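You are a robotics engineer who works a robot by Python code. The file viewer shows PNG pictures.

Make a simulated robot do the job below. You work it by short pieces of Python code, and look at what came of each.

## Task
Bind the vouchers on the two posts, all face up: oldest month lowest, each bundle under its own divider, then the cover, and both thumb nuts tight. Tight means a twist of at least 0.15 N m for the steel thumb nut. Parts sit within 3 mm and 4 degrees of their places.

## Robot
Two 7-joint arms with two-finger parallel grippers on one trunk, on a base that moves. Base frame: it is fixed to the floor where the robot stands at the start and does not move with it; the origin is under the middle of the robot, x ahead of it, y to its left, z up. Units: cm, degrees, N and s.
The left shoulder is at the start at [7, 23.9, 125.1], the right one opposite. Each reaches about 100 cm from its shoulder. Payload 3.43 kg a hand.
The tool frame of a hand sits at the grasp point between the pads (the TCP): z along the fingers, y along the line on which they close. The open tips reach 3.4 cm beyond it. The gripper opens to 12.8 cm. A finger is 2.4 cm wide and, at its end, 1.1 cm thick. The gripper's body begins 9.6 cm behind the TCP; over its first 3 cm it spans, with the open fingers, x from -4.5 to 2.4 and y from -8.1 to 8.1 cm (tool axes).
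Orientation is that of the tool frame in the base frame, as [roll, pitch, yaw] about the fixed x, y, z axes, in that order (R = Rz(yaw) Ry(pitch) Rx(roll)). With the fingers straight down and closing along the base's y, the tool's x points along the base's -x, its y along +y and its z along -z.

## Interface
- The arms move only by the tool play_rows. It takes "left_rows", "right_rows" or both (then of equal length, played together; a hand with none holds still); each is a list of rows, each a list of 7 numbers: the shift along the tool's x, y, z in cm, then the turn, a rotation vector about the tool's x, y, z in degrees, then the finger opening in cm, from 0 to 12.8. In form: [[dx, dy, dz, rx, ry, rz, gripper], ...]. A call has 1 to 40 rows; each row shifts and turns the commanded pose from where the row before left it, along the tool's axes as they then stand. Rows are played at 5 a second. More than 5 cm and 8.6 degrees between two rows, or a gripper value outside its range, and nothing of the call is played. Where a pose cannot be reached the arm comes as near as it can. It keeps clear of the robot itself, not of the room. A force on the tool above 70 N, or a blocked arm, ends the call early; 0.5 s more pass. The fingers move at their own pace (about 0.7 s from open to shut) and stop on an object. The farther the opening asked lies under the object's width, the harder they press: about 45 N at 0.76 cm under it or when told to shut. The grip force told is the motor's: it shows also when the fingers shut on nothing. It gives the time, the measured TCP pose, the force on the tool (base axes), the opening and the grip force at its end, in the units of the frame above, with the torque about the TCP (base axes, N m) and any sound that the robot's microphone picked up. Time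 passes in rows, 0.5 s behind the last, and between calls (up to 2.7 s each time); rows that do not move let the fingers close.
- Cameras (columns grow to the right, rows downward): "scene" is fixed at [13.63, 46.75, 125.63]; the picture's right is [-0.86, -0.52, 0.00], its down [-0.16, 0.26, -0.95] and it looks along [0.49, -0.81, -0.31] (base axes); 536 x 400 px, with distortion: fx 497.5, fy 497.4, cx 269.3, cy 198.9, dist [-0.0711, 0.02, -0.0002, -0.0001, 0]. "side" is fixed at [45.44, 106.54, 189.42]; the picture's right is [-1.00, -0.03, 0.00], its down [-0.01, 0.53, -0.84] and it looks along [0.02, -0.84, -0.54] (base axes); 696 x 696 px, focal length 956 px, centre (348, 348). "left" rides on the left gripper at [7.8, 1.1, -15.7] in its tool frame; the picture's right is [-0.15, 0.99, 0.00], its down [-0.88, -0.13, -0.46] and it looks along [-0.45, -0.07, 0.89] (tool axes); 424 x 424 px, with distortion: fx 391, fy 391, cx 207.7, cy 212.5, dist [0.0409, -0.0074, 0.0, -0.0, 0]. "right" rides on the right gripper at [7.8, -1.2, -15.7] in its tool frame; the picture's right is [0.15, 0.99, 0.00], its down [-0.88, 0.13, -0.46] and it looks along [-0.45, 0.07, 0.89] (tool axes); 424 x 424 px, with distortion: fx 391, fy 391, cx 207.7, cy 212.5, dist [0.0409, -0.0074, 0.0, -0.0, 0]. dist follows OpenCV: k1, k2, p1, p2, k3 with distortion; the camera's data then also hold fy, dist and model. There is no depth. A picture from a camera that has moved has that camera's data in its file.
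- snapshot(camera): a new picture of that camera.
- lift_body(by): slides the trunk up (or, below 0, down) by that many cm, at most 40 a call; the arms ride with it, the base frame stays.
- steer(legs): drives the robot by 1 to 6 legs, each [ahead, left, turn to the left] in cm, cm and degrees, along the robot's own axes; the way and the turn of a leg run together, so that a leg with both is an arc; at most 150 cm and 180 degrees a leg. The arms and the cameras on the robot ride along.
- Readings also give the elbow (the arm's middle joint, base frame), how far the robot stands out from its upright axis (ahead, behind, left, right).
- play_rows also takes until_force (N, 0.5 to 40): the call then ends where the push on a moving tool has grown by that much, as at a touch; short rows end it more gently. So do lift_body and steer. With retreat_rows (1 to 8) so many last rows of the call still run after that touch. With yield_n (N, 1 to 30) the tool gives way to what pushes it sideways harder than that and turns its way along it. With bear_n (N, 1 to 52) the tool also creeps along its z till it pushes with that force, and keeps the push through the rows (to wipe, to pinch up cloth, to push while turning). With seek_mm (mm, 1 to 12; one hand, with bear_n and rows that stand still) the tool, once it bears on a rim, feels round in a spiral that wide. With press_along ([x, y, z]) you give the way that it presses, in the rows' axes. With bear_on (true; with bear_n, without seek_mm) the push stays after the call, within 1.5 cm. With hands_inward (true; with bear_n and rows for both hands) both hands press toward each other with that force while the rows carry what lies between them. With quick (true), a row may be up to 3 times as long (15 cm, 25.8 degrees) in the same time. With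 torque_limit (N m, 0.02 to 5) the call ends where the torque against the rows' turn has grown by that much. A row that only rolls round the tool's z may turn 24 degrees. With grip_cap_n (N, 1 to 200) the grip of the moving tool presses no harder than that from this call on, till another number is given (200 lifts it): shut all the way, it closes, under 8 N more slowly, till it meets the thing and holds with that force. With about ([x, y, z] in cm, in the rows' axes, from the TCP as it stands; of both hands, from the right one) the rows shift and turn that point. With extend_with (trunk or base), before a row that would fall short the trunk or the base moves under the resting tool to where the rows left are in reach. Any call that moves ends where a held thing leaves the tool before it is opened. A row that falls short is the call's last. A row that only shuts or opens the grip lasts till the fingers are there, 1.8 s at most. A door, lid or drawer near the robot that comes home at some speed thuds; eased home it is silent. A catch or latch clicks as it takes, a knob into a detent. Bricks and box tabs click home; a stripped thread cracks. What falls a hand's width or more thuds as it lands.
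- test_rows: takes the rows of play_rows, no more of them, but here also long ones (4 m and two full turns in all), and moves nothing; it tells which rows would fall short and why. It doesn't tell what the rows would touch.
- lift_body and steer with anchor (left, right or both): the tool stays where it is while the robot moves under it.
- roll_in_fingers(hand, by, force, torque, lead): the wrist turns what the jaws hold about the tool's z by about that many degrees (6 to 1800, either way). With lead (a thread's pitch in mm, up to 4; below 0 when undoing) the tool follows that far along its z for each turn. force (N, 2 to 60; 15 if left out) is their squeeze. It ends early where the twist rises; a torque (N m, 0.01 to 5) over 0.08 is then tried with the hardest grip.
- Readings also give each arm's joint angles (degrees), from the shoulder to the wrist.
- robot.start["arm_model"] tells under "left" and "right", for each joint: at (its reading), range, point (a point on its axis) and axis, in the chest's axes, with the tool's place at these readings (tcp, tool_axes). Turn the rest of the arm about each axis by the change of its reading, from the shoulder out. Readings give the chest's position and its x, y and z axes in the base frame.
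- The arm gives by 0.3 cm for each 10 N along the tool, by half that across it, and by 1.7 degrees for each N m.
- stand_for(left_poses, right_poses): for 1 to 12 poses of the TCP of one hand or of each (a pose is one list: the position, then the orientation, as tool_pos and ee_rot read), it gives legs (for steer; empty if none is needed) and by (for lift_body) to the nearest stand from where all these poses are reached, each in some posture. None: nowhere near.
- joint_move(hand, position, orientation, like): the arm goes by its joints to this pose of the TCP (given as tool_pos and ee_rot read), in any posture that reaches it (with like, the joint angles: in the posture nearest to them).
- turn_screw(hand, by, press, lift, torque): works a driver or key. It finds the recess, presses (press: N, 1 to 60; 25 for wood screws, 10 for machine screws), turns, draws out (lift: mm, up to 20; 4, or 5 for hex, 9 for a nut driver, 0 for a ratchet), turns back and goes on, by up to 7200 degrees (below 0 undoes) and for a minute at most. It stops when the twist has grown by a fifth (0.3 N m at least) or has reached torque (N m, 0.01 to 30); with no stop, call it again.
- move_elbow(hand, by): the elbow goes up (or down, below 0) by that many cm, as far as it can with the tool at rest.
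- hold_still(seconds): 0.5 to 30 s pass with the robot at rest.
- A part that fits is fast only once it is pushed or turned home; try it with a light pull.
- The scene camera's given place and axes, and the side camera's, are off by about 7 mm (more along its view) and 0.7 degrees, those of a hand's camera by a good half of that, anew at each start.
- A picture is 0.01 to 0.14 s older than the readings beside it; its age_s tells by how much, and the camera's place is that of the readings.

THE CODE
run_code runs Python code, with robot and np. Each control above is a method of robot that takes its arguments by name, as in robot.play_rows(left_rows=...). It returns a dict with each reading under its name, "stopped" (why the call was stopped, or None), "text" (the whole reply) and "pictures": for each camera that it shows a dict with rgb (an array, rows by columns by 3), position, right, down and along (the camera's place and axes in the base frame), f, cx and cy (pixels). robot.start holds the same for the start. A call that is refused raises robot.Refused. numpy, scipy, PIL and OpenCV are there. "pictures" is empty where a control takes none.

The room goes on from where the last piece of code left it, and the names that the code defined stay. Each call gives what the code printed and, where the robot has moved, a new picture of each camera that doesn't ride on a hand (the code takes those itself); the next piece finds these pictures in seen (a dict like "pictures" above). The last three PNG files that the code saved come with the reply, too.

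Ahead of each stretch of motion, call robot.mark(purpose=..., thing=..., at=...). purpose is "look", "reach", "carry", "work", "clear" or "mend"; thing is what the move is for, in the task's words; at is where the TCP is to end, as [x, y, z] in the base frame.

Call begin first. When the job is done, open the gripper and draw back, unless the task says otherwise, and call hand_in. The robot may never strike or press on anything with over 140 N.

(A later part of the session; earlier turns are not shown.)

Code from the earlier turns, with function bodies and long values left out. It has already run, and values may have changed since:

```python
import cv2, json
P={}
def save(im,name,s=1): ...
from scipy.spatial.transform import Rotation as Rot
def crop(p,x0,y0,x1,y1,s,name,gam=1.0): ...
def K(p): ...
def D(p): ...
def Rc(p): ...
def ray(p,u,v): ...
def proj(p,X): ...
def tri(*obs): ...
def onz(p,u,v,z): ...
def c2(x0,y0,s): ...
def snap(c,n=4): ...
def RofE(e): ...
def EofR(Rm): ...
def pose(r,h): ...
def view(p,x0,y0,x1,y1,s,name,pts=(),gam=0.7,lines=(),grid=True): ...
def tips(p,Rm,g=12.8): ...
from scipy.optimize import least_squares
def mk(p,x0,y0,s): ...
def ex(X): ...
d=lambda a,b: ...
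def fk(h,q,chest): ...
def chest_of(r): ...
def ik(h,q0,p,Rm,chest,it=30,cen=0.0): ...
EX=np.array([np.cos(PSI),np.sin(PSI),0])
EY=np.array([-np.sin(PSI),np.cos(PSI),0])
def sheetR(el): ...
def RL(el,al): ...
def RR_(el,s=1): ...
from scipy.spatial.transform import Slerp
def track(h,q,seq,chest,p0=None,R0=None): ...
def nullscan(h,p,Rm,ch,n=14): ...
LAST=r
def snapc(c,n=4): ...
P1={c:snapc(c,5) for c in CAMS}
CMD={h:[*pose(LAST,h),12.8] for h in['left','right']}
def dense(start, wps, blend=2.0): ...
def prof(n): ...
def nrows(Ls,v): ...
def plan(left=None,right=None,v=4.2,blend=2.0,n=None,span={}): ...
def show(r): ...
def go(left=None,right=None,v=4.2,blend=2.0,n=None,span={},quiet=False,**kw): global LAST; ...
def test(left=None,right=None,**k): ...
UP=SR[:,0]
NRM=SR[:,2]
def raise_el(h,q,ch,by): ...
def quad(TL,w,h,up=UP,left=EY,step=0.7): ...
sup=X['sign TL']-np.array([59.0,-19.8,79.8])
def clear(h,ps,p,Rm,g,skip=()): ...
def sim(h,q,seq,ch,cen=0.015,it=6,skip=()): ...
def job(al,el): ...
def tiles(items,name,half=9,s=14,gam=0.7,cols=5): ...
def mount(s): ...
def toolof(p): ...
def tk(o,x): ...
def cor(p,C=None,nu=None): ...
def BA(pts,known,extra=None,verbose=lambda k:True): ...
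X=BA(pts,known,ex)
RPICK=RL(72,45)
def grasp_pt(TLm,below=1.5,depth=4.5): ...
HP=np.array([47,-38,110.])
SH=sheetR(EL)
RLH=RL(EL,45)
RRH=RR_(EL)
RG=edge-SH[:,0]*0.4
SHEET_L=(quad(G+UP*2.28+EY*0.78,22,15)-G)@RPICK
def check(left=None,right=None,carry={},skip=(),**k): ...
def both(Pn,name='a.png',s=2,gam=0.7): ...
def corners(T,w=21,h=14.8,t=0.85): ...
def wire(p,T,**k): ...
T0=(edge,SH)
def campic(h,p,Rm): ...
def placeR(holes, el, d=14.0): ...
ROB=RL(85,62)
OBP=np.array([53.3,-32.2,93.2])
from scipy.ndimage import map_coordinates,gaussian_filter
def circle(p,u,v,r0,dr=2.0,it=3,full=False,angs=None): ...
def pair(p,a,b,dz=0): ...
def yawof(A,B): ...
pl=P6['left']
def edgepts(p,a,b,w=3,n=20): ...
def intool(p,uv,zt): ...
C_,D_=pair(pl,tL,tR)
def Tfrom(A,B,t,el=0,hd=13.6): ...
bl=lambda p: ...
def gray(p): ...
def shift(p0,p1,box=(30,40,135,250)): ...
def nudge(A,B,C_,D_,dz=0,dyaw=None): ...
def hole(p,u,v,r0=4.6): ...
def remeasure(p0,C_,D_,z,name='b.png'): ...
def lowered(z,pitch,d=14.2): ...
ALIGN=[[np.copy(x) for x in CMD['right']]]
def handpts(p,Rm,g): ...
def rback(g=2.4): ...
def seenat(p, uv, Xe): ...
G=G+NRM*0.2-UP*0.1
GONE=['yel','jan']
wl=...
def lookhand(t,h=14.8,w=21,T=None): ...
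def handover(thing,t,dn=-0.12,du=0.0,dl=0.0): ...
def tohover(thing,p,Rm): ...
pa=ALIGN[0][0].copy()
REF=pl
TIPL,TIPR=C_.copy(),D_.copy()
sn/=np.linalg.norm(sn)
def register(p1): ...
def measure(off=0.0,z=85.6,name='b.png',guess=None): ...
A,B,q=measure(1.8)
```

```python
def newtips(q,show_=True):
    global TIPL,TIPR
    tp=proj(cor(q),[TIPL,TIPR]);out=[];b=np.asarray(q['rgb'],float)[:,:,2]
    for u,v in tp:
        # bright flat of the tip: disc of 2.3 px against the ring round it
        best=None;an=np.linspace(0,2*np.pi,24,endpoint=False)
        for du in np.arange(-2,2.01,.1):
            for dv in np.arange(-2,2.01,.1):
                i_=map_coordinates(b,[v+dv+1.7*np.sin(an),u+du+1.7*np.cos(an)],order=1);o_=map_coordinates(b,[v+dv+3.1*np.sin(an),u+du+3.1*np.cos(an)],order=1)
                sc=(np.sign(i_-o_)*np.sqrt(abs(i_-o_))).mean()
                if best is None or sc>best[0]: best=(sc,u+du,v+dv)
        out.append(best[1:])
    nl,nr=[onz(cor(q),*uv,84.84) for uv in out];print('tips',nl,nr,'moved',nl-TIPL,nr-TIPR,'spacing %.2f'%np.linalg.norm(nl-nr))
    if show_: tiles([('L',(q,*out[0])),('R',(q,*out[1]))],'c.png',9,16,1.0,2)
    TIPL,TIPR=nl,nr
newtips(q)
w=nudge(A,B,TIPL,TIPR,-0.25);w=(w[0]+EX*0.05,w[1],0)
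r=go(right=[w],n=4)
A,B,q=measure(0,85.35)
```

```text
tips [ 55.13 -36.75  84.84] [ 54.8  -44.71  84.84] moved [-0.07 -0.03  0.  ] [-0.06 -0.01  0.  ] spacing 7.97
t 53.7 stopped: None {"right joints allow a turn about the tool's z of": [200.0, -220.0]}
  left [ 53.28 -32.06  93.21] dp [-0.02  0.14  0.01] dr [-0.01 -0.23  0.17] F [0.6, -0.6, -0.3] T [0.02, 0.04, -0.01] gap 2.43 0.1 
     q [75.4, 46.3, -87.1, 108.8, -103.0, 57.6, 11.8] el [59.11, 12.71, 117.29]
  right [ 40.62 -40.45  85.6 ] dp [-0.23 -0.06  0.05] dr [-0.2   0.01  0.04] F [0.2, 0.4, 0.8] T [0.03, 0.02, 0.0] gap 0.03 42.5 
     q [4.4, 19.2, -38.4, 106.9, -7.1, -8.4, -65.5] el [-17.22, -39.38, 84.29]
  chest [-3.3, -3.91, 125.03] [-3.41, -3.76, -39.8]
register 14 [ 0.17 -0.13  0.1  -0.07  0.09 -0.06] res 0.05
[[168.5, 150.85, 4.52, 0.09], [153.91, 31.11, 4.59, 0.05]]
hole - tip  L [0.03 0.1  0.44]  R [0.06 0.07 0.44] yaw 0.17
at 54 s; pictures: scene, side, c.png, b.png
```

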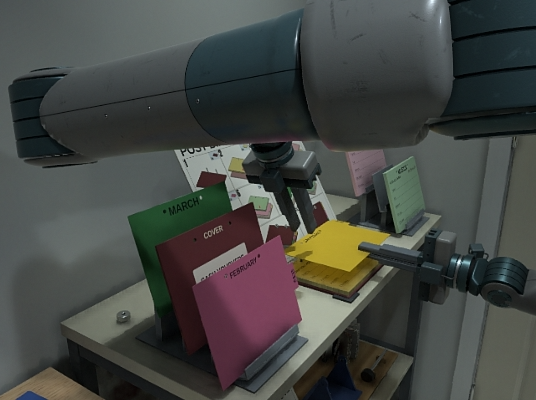

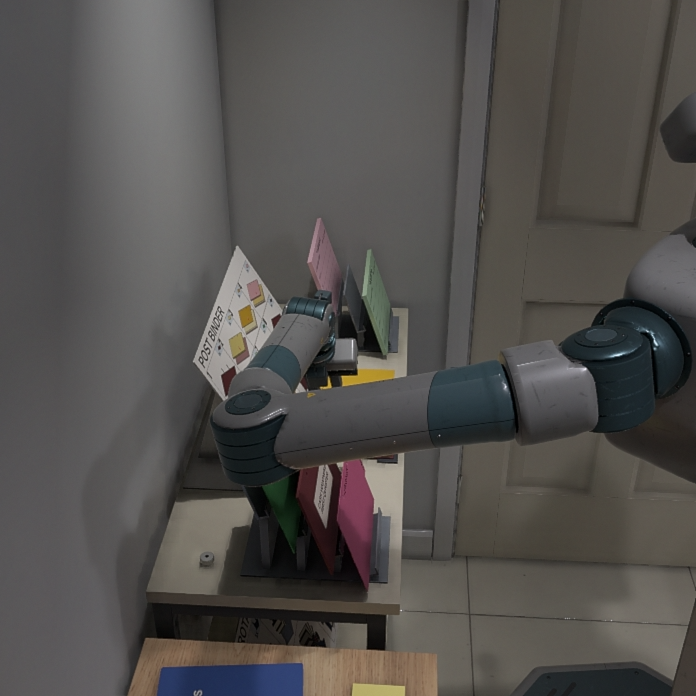

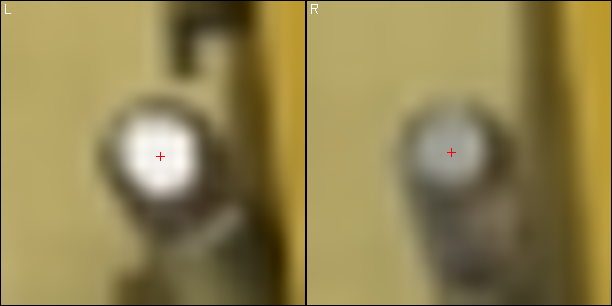

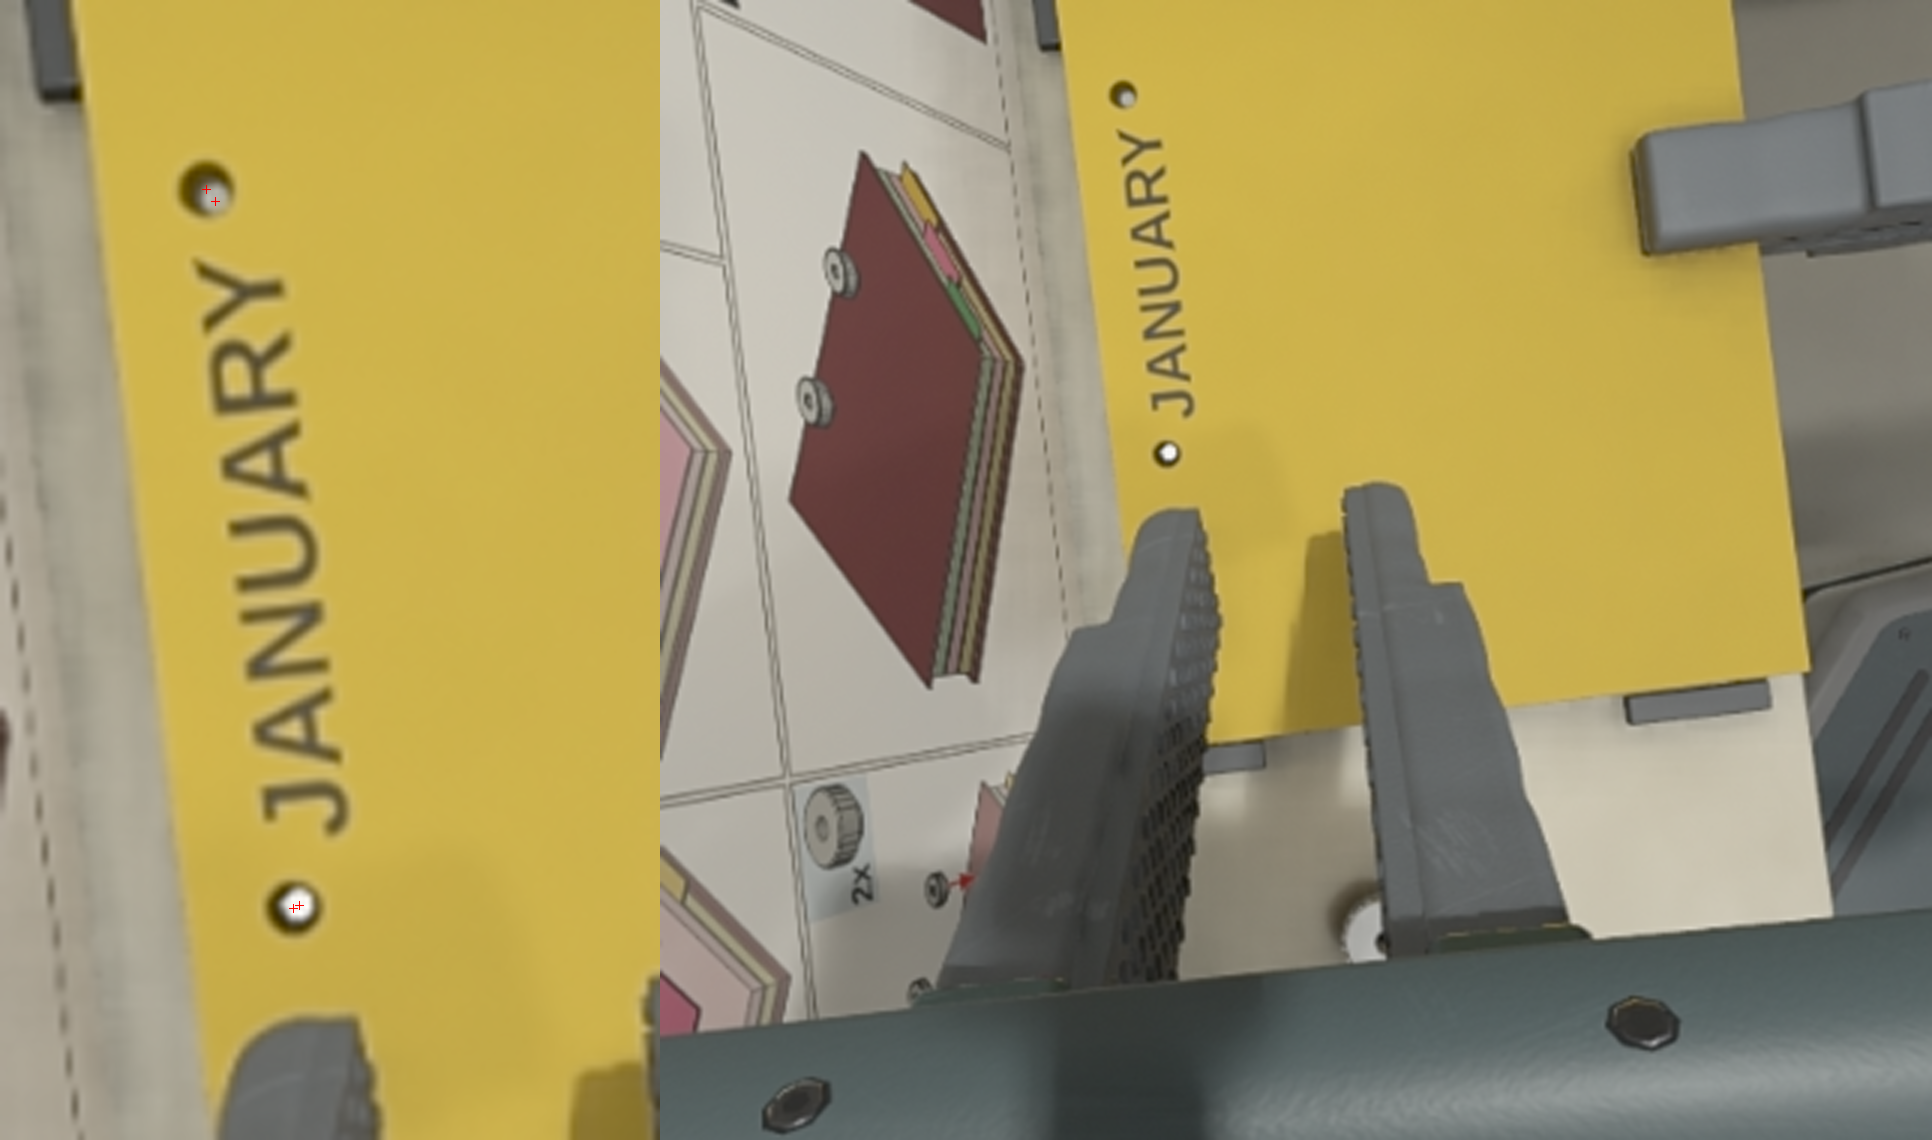

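```python
def thread(A,B,zfin,pitch,gain=0.8,d1=0.15,d2=0.9,n=8,F=4):
    w=nudge(A,B,TIPL,TIPR,-d1,dyaw=(yawof(TIPL,TIPR)-yawof(A,B))*0.7);p0=CMD['right'][0]
    e=(A+B-TIPL-TIPR)/2;e[2]=0;w=(w[0]+e*(1-gain),w[1],0)
    w2=(w[0]-[0,0,d2],w[1],0);keep=CMD['right'];CMD['right']=list(w2);w3=lowered(zfin,pitch);CMD['right']=keep
    ALIGN.append([np.copy(x) for x in w])
    return go(right=[w,w2,w3],n=n,blend=0.12,until_force=F)
robot.mark(purpose="carry",thing="January divider",at=[40.9,-40.5,83.6])
r=thread(A,B,83.6,6)
both({c:snapc(c,2) for c in['left','right']},gam=0.55)
```

```text
t 55.3 stopped: stopped in row 6 (right hand): the force on the tool changed by as much as was asked; the commanded pose now lies on the row's line, as far along as the tool got {"right joints allow a turn about the tool's z of": [200.0, -220.0], 'stopped in row 6 (right hand)': "the force on the tool changed by as much as was asked; the commanded pose now lies on the row's line, as far along as the tool got"}
  left [ 53.26 -32.04  93.19] dp [-0.04  0.16 -0.01] dr [-0.01 -0.23  0.17] F [-0.1, -0.2, 0.1] T [0.02, 0.02, 0.04] gap 2.43 0.0 
     q [75.4, 46.3, -87.1, 108.8, -103.0, 57.6, 11.8] el [59.11, 12.71, 117.29]
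  right [ 40.64 -40.42  84.41] dp [-0.25  0.01  0.81] dr [-0.37 -5.09  0.17] F [1.5, 0.6, 0.1] T [0.06, -0.08, -0.09] gap 0.03 42.9 
     q [4.2, 19.1, -38.5, 105.7, -7.4, -8.0, -65.3] el [-16.99, -39.72, 84.17]
  chest [-3.3, -3.92, 125.03] [-3.41, -3.76, -39.8]
time_s: 55.3
left_tool_pos: [53.26, -32.04, 93.19]
left_ee_rot: [174.6, -27.9, -89.5]
left_ft_force: [-0.1, -0.2, 0.1]
left_torque: [0.02, 0.02, 0.04]
left_finger_gap: 2.43
left_gripper_force: 0.0
left_joint angles: [75.4, 46.3, -87.1, 108.8, -103.0, 57.6, 11.8]
left_elbow: [59.11, 12.71, 117.29]
right_tool_pos: [40.64, -40.42, 84.41]
right_ee_rot: [-90.9, -0.2, -91.8]
right_ft_force: [1.5, 0.6, 0.1]
right_torque: [0.06, -0.08, -0.09]
right_finger_gap: 0.03
right_gripper_force: 42.9
right_joint angles: [4.2, 19.1, -38.5, 105.7, -7.4, -8.0, -65.3]
right_elbow: [-16.99, -39.72, 84.17]
right joints allow a turn about the tool's z of: [200.0, -220.0]
trunk travel left (down, up): [-73.1, 20.9]
robot x, y, heading: [-3.41, -3.76, -39.8]
stands out: [66.3, 29.9, 60.0, 44.0]
chest position: [-3.3, -3.92, 125.03]
chest axes: [[0.7691, -0.6391, -0.0033], [0.6391, 0.7691, -0.0006], [0.0029, -0.0016, 1.0]]
stopped in row 6 (right hand): the force on the tool changed by as much as was asked; the commanded pose now lies on the row's line, as far along as the tool got
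at 55 s; pictures: scene, side, a.png
```

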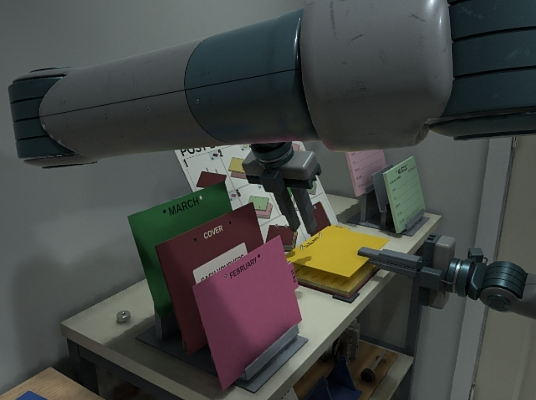

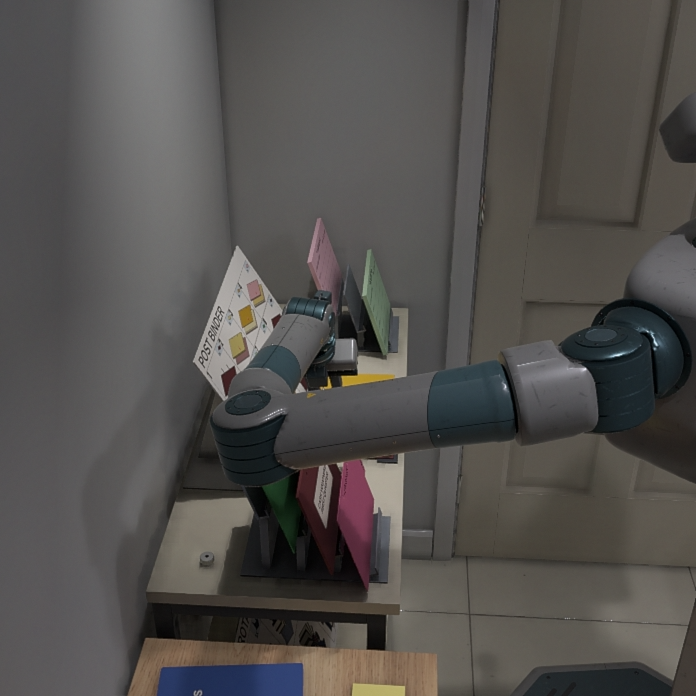

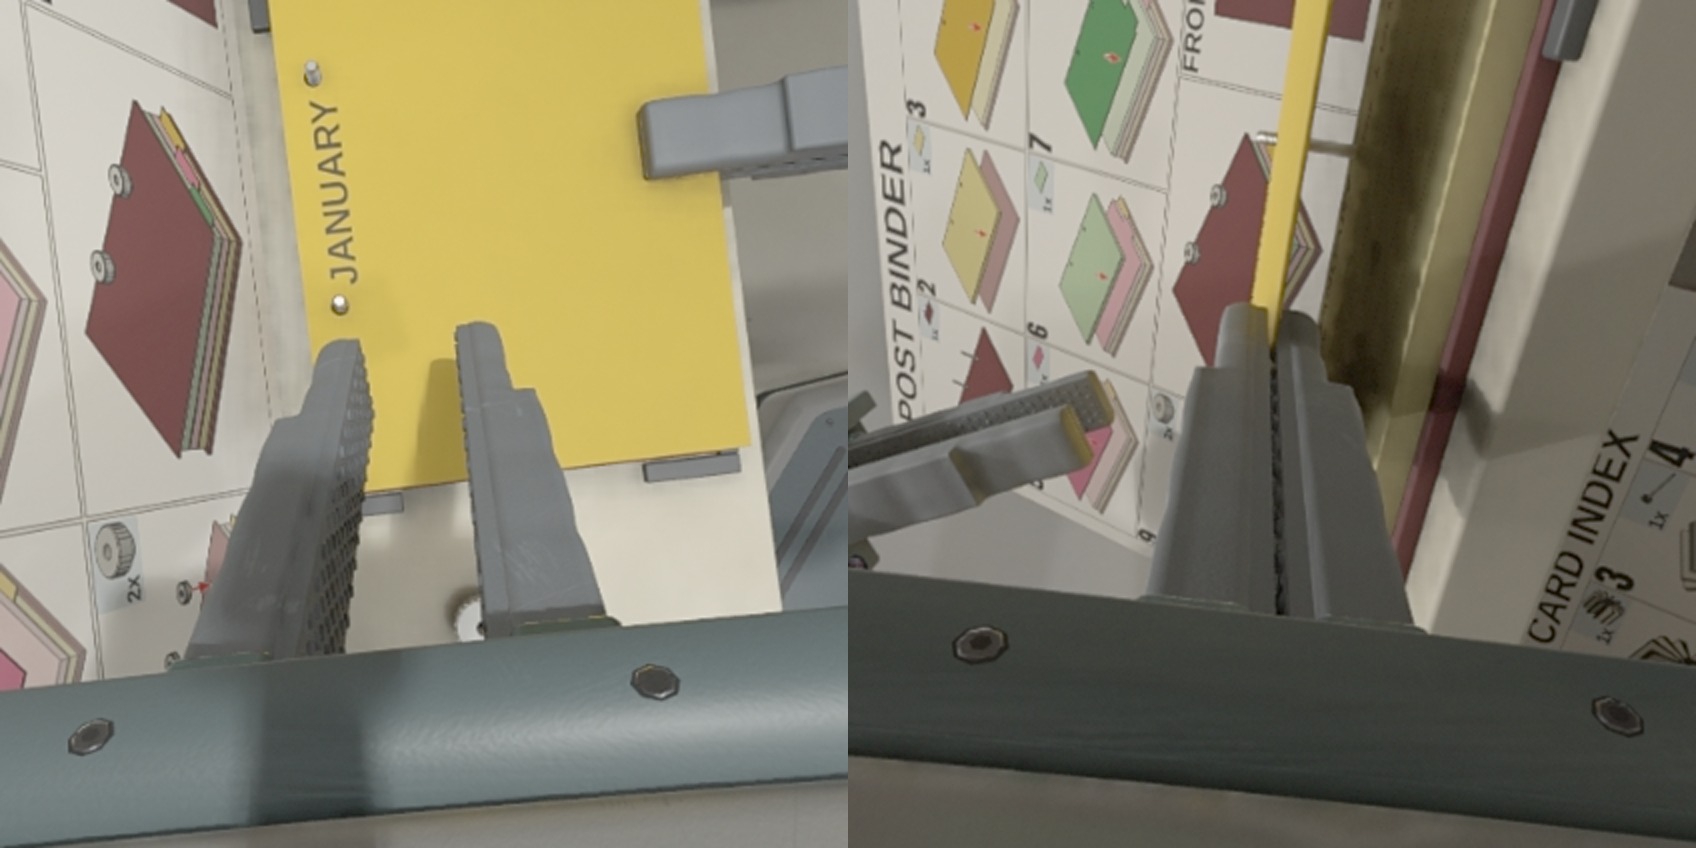

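```python
a=ALIGN[-1];CMD['right']=[a[0]-[0,0,0.9],a[1],0];CMD['right']=list(lowered(84.37,0.9));print(CMD['right'][0])
def go(left=None,right=None,v=4.2,blend=2.0,n=None,span={},quiet=False,**kw):
    global LAST
    rows,path=plan(left,right,v,blend,n,span);before={h:pose(LAST,h)[0]-CMD[h][0] for h in path}
    r=robot.play_rows(**rows,**kw);LAST=r
    for h,(pp,rr,gg) in path.items():
        CMD[h]=[pp[-1],rr[-1],gg[-1]]
        if r['stopped']:
            p,Rm=pose(r,h);t=np.linspace(0,len(pp)-1,20*len(pp));Pd=np.array([np.interp(t,range(len(pp)),pp[:,k]) for k in range(3)]).T;Rd=Slerp(range(len(pp)),Rot.from_matrix(rr))(t)
            i=(np.linalg.norm(Pd+before[h]-p,axis=1)**2+(np.degrees((Rd*Rot.from_matrix(Rm).inv()).magnitude())/2)**2).argmin();CMD[h]=[Pd[i],Rd[i].as_matrix(),np.interp(t[i],range(len(pp)),gg)]
    if not quiet or r['stopped']: show(r)
    return r
w=lowered(83.6,6);w=(w[0]+EX*0.06,w[1],0)
r=go(right=[w],n=5,until_force=9)
if not r['stopped']:
    robot.mark(purpose="clear",thing="January divider",at=(w[0]-EX*5.5).round(1).tolist())
    r=go(right=[(w[0],w[1],0.6)],n=1)
both({c:snapc(c,2) for c in['left','right']},gam=0.55)
```

```text
[ 40.81 -40.43  84.37]
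t 56.7 stopped: stopped in row 5 (right hand): the force on the tool changed by as much as was asked; the commanded pose now lies on the row's line, as far along as the tool got {"right joints allow a turn about the tool's z of": [190.0, -220.0], 'stopped in row 5 (right hand)': "the force on the tool changed by as much as was asked; the commanded pose now lies on the row's line, as far along as the tool got"}
  left [ 53.29 -32.03  93.18] dp [-0.01  0.17 -0.02] dr [-0.01 -0.23  0.17] F [0.3, 0.4, 0.2] T [0.01, -0.01, -0.01] gap 2.43 0.2 
     q [75.4, 46.3, -87.1, 108.8, -103.0, 57.6, 11.8] el [59.11, 12.71, 117.29]
  right [ 40.52 -40.42  84.62] dp [-0.31  0.01  0.32] dr [0.01 0.16 0.26] F [0.1, -0.3, 2.7] T [-0.07, -0.31, 0.05] gap 0.03 43.1 
     q [4.8, 19.7, -39.1, 106.3, -7.1, -9.3, -64.6] el [-16.95, -39.9, 84.32]
  chest [-3.3, -3.88, 125.02] [-3.41, -3.76, -39.8]
at 57 s; pictures: scene, side, a.png
```

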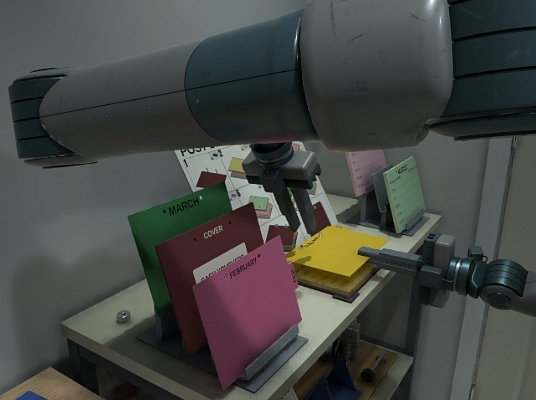

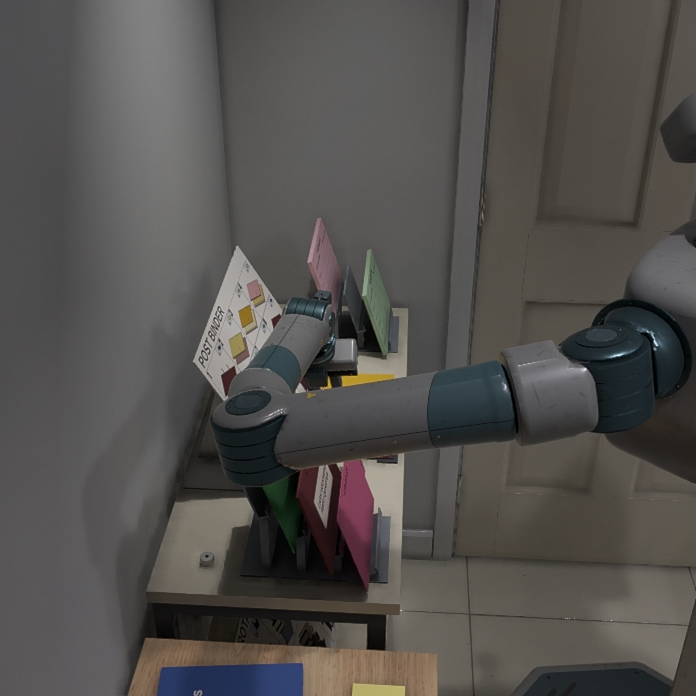

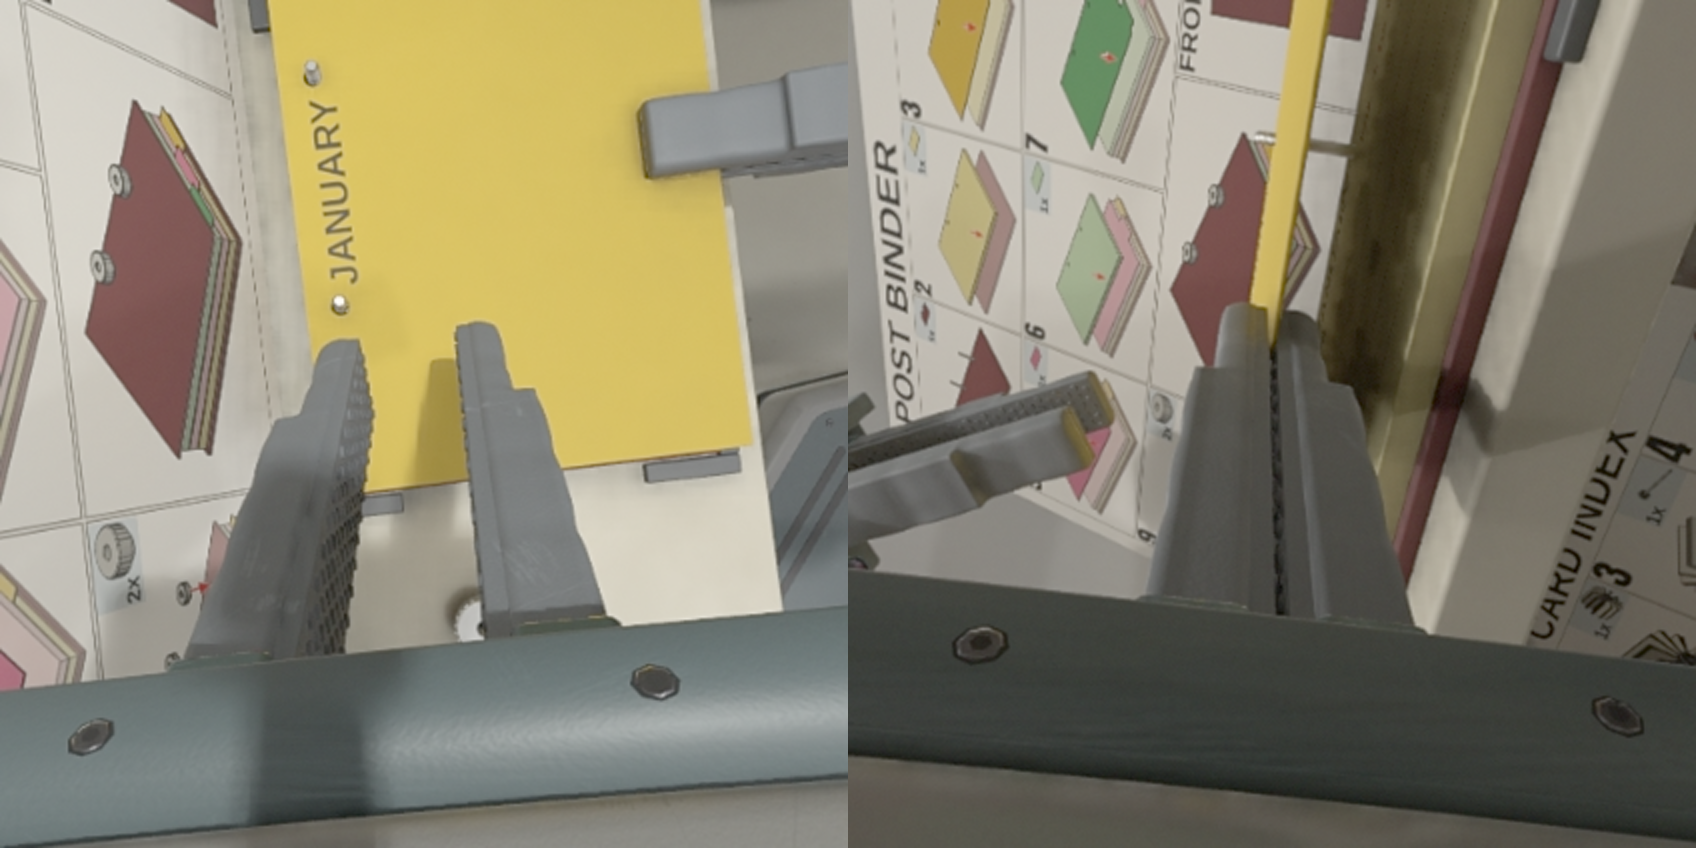

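```python
q=register(snapc('left',10))
tl_=[];ims=[]
for T_ in(TIPL,TIPR):
    c=np.array([*T_[:2],83.8]);an=np.linspace(0,2*np.pi,40);u,v=proj(cor(q),c)[0]
    ring=proj(cor(q),c+0.3*np.array([np.cos(an),np.sin(an),0*an]).T)
    ims.append(np.vstack([view(q,int(u)-12,int(v)-14,int(u)+13,int(v)+11,20,None,gam=1),view(q,int(u)-12,int(v)-14,int(u)+13,int(v)+11,20,None,proj(cor(q),T_),gam=1,lines=[ring])]))
save(np.hstack(ims),'a.png')
prc=snapc('right',10);view(prc,195,50,265,90,18,'b.png',gam=.7)
view(P['side'] if False else P1['side'],305,380,335,430,22,'c.png')
```

```text
register 14 [ 0.14 -0.18  0.07 -0.    0.03 -0.05] res 0.04
at 57 s; pictures: a.png, b.png, c.png
```

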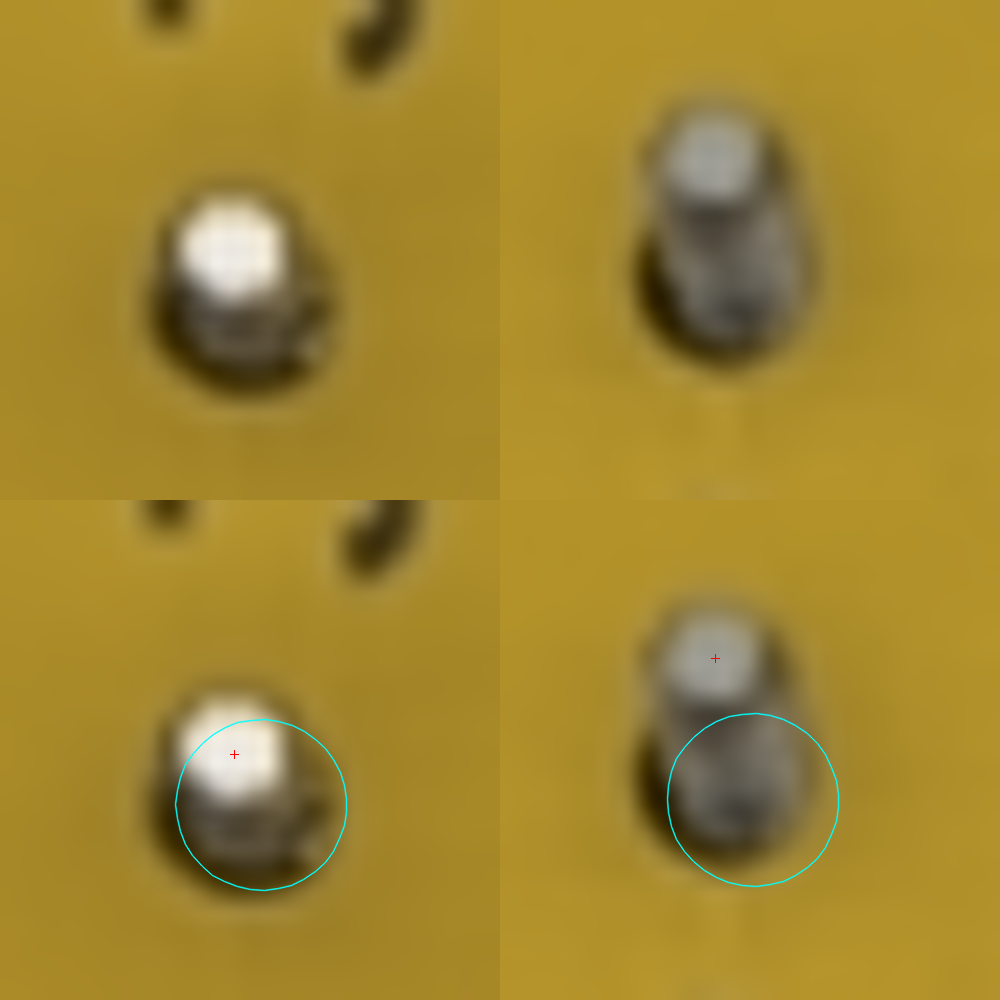

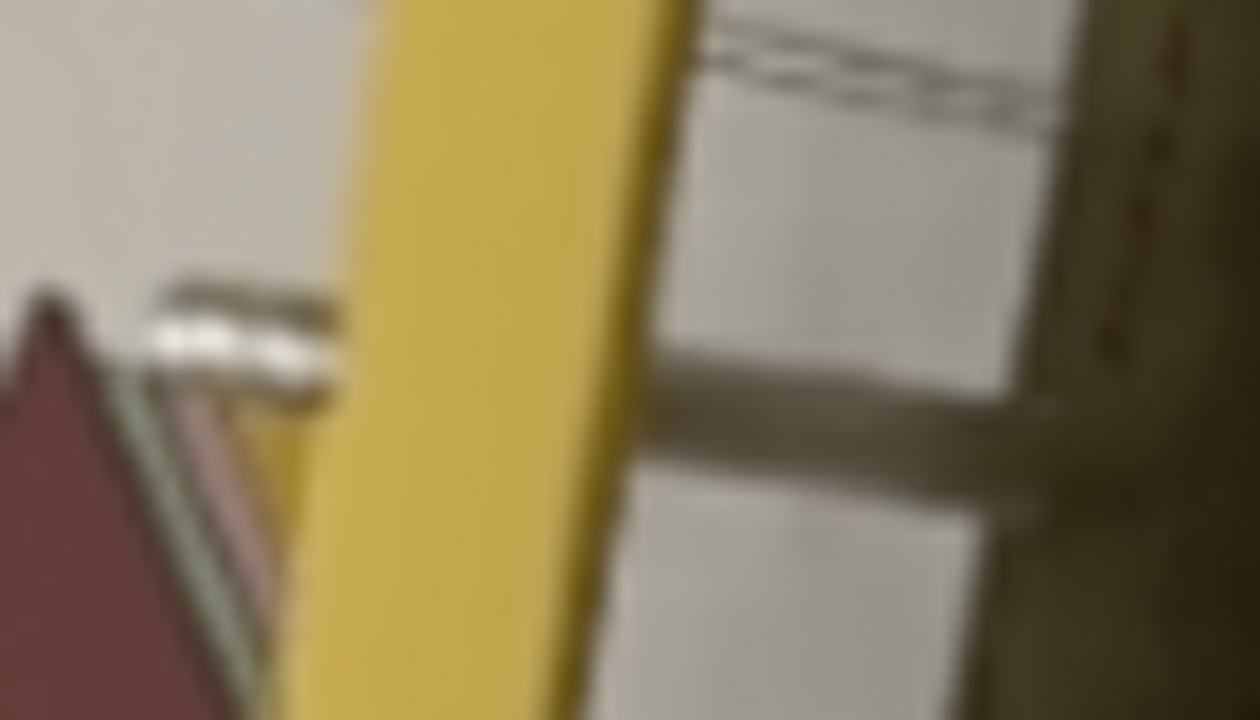

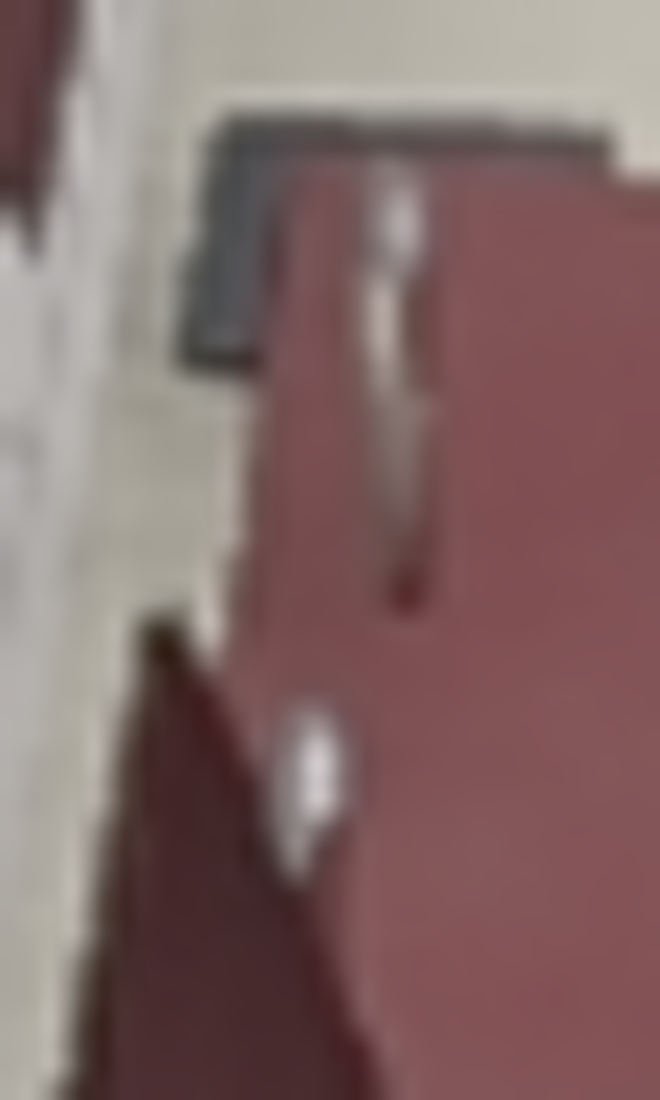

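```python
p,Rm=pose(LAST,'right');CMD['right'][0]=p-np.array([-0.22,0,0.1])
c=CMD['right']
robot.mark(purpose="mend",thing="January divider",at=[40.8,-40.5,83.6])
r=go(right=[(c[0]+[-0.07,-0.03,0.2],c[1],0)],n=2)
def rings(z):
    q=register(snapc('left',8));ims=[]
    for T_ in(TIPL,TIPR):
        c=np.array([*T_[:2],z]);an=np.linspace(0,2*np.pi,40);u,v=proj(cor(q),c)[0]
        ring=proj(cor(q),c+0.31*np.array([np.cos(an),np.sin(an),0*an]).T)
        ims.append(np.vstack([view(q,int(u)-12,int(v)-14,int(u)+13,int(v)+11,20,None,gam=1),view(q,int(u)-12,int(v)-14,int(u)+13,int(v)+11,20,None,proj(cor(q),T_),gam=1,lines=[ring])]))
    save(np.hstack(ims),'a.png');return q
q=rings(84.0)
```

```text
t 57.3 stopped: None {"right joints allow a turn about the tool's z of": [190.0, -220.0]}
  left [ 53.29 -32.04  93.2 ] dp [-0.01  0.16  0.  ] dr [-0.01 -0.23  0.17] F [-0.4, -0.2, -0.2] T [-0.01, 0.03, 0.03] gap 2.43 0.0 
     q [75.4, 46.3, -87.1, 108.8, -103.0, 57.6, 11.8] el [59.11, 12.71, 117.29]
  right [ 40.62 -40.46  84.91] dp [-0.05 -0.01  0.19] dr [0.02 0.56 0.16] F [-0.3, 0.2, 0.4] T [-0.07, -0.24, 0.08] gap 0.03 43.3 
     q [5.0, 20.0, -39.3, 106.8, -6.9, -10.3, -64.5] el [-16.81, -40.25, 84.28]
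  chest [-3.29, -3.9, 125.03] [-3.41, -3.76, -39.8]
register 14 [ 0.14 -0.13  0.13 -0.06  0.06 -0.05] res 0.06
at 57 s; pictures: scene, side, a.png
```

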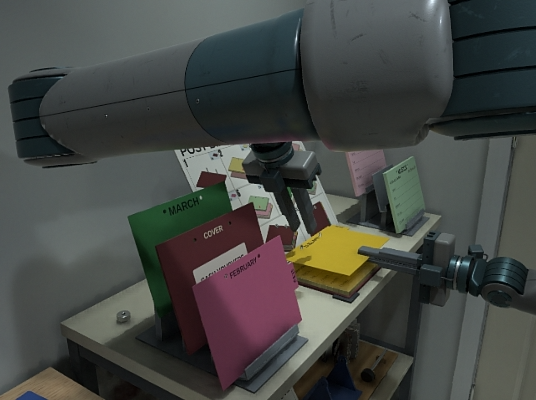

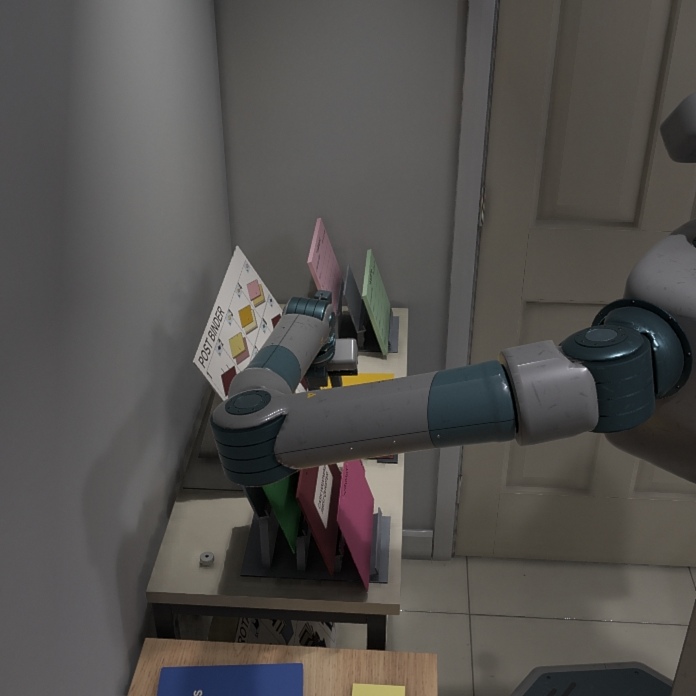

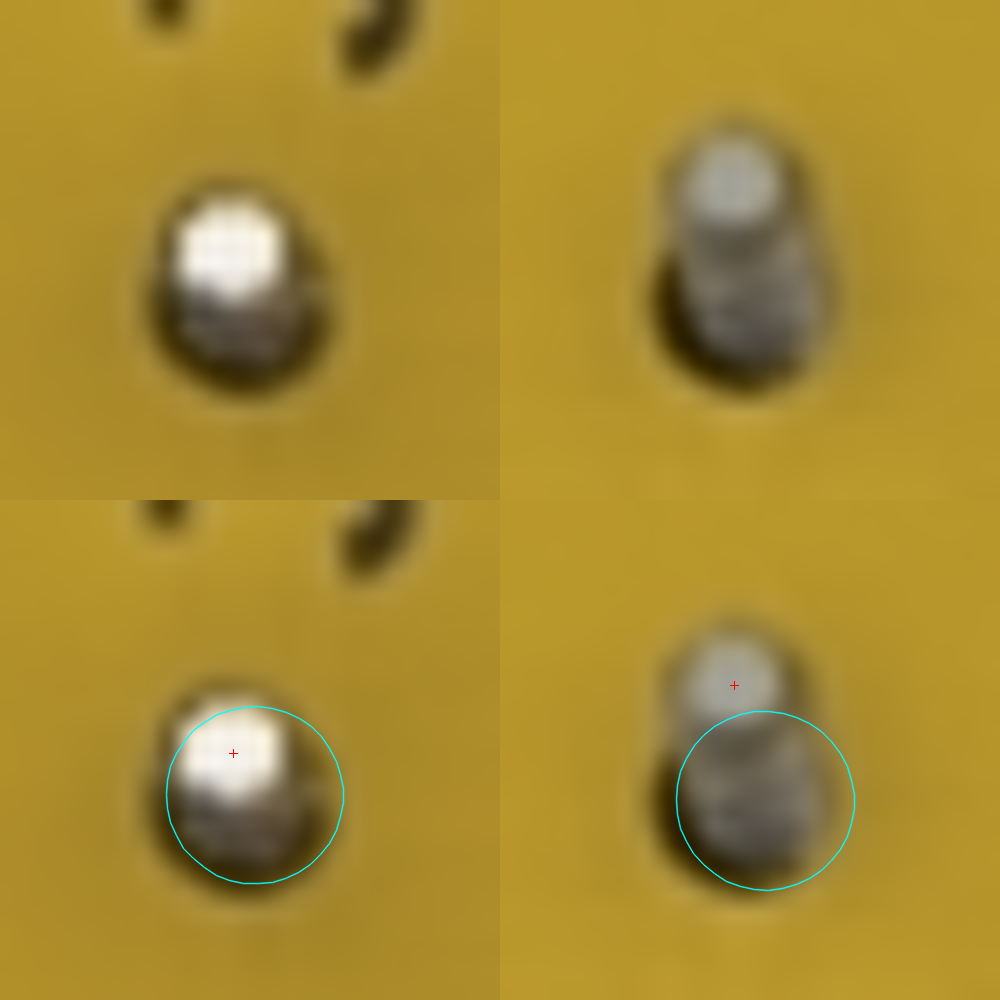

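```python
c=CMD['right']
r=go(right=[(c[0]+[-0.13,-0.04,0.08],c[1],0)],n=2)
q=rings(83.9)
```

```text
t 58.1 stopped: None {"right joints allow a turn about the tool's z of": [190.0, -220.0]}
  left [ 53.31 -32.02  93.18] dp [ 0.01  0.18 -0.02] dr [-0.01 -0.23  0.17] F [-0.2, -1.2, -0.3] T [0.01, 0.04, -0.01] gap 2.43 0.1 
     q [75.4, 46.3, -87.1, 108.9, -103.0, 57.6, 11.9] el [59.11, 12.71, 117.29]
  right [ 40.47 -40.43  84.68] dp [-0.07  0.06 -0.12] dr [0.24 1.36 0.26] F [2.2, 0.4, 1.2] T [-0.03, 0.1, 0.02] gap 0.03 43.0 
     q [5.1, 20.4, -39.6, 107.3, -6.6, -11.2, -64.4] el [-17.01, -40.43, 84.58]
  chest [-3.27, -3.76, 125.02] [-3.41, -3.75, -39.8]
register 14 [ 0.14 -0.13  0.1  -0.11  0.04 -0.05] res 0.05
at 58 s; pictures: scene, side, a.png
```

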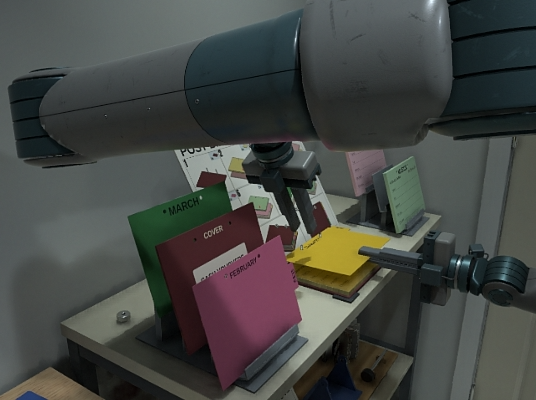

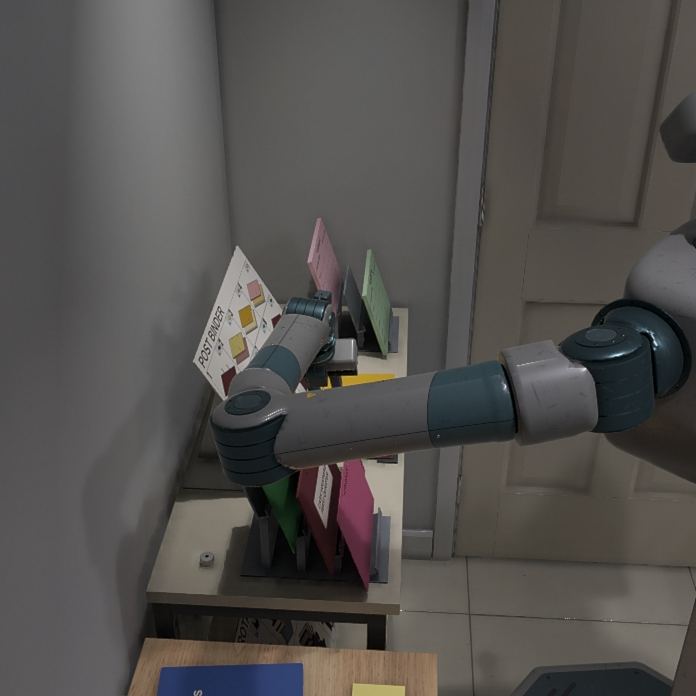

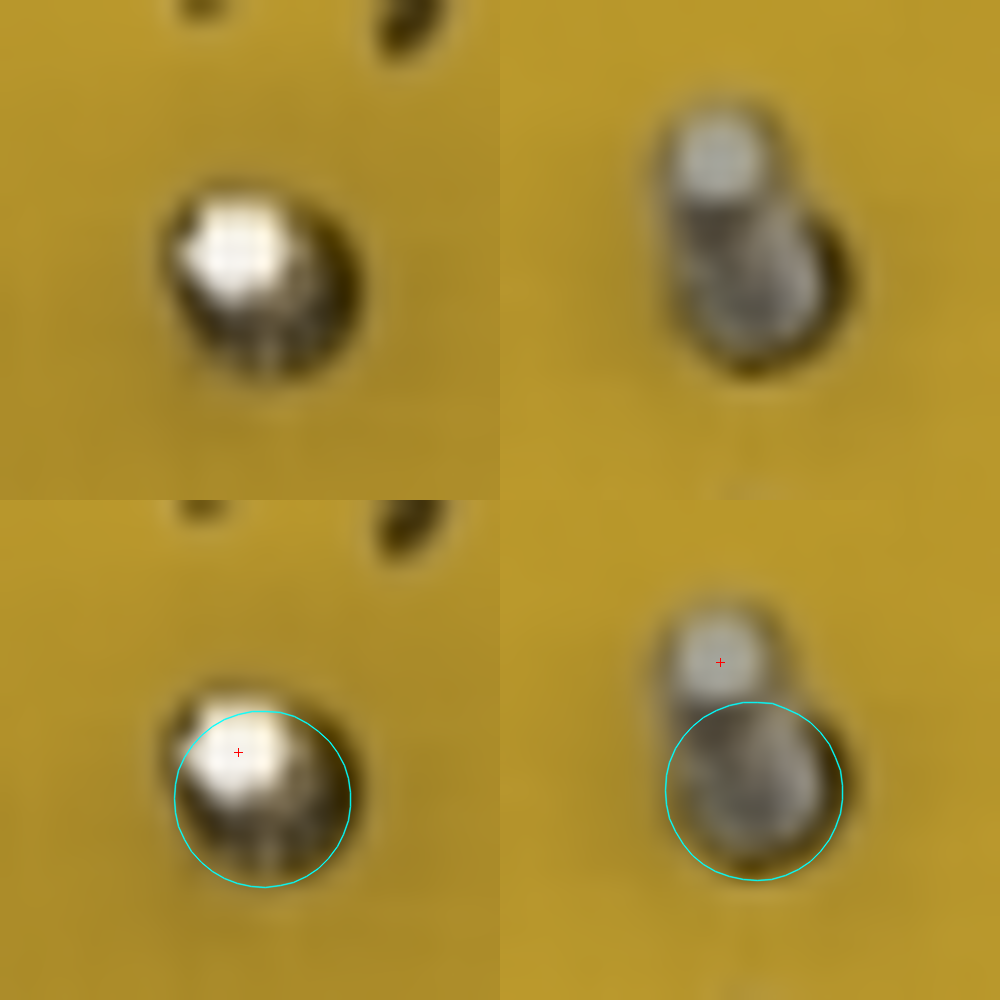

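```python
p,Rm=pose(LAST,'right');CMD['right'][1]=Rm;CMD['right'][0][2]=84.7
pit=np.degrees(-np.arcsin(Rm[2,2]));print(pit)
robot.mark(purpose="carry",thing="January divider",at=[40.7,-40.5,83.6])
c=CMD['right'];w=lowered(83.6,6-pit)
r=go(right=[(c[0]+[0.07,0.01,-0.1],c[1],0),(w[0]+[0.07,0.01,0],w[1],0)],n=6,blend=0.1,until_force=7)
if not r['stopped']:
    robot.mark(purpose="clear",thing="January divider",at=(w[0]-EX*5.5).round(1).tolist())
    c=CMD['right'];r=go(right=[(c[0],c[1],0.6)],n=1)
both({c:snapc(c,2) for c in['left','right']},gam=0.55)
```

```text
2.799982927849198
t 59.8 stopped: None {"right joints allow a turn about the tool's z of": [170.0, -220.0]}
  left [ 53.26 -32.05  93.2 ] dp [-0.04  0.15  0.  ] dr [-0.01 -0.23  0.17] F [-0.8, -0.1, 1.4] T [-0.01, 0.02, 0.0] gap 2.43 0.1 
     q [75.4, 46.3, -87.1, 108.8, -103.0, 57.6, 11.8] el [59.11, 12.71, 117.29]
  right [ 40.55 -40.38  83.68] dp [-0.12  0.1   0.08] dr [-0.11 -0.3  -0.2 ] F [-0.2, 0.0, -0.7] T [-0.03, 0.08, 0.0] gap 0.03 42.9 
     q [6.1, 20.9, -40.9, 107.5, -6.0, -14.7, -64.2] el [-17.02, -41.04, 84.86]
  chest [-3.28, -3.89, 125.07] [-3.41, -3.76, -39.8]
t 60.8 stopped: None {'left_mean force': [-0.03, 0.25, 0.07], 'right_mean force': [0.41, -0.08, -0.08], "right joints allow a turn about the tool's z of": [170.0, -220.0]}
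  left [ 53.27 -32.04  93.2 ] dp [-0.03  0.16  0.  ] dr [-0.01 -0.23  0.17] F [0.2, -0.5, 0.3] T [-0.01, 0.0, 0.01] gap 2.43 0.0 
     q [75.4, 46.3, -87.1, 108.8, -103.0, 57.6, 11.8] el [59.11, 12.71, 117.29]
  right [ 40.51 -40.33  83.68] dp [-0.16  0.15  0.08] dr [-0.11 -0.2  -0.2 ] F [0.1, 0.1, -1.2] T [-0.02, 0.03, -0.01] gap 0.65 0.3 
     q [6.0, 21.0, -41.0, 107.6, -6.0, -14.8, -64.2] el [-17.02, -41.04, 84.86]
  chest [-3.28, -3.89, 125.07] [-3.41, -3.76, -39.8]
at 61 s; pictures: scene, side, a.png
```

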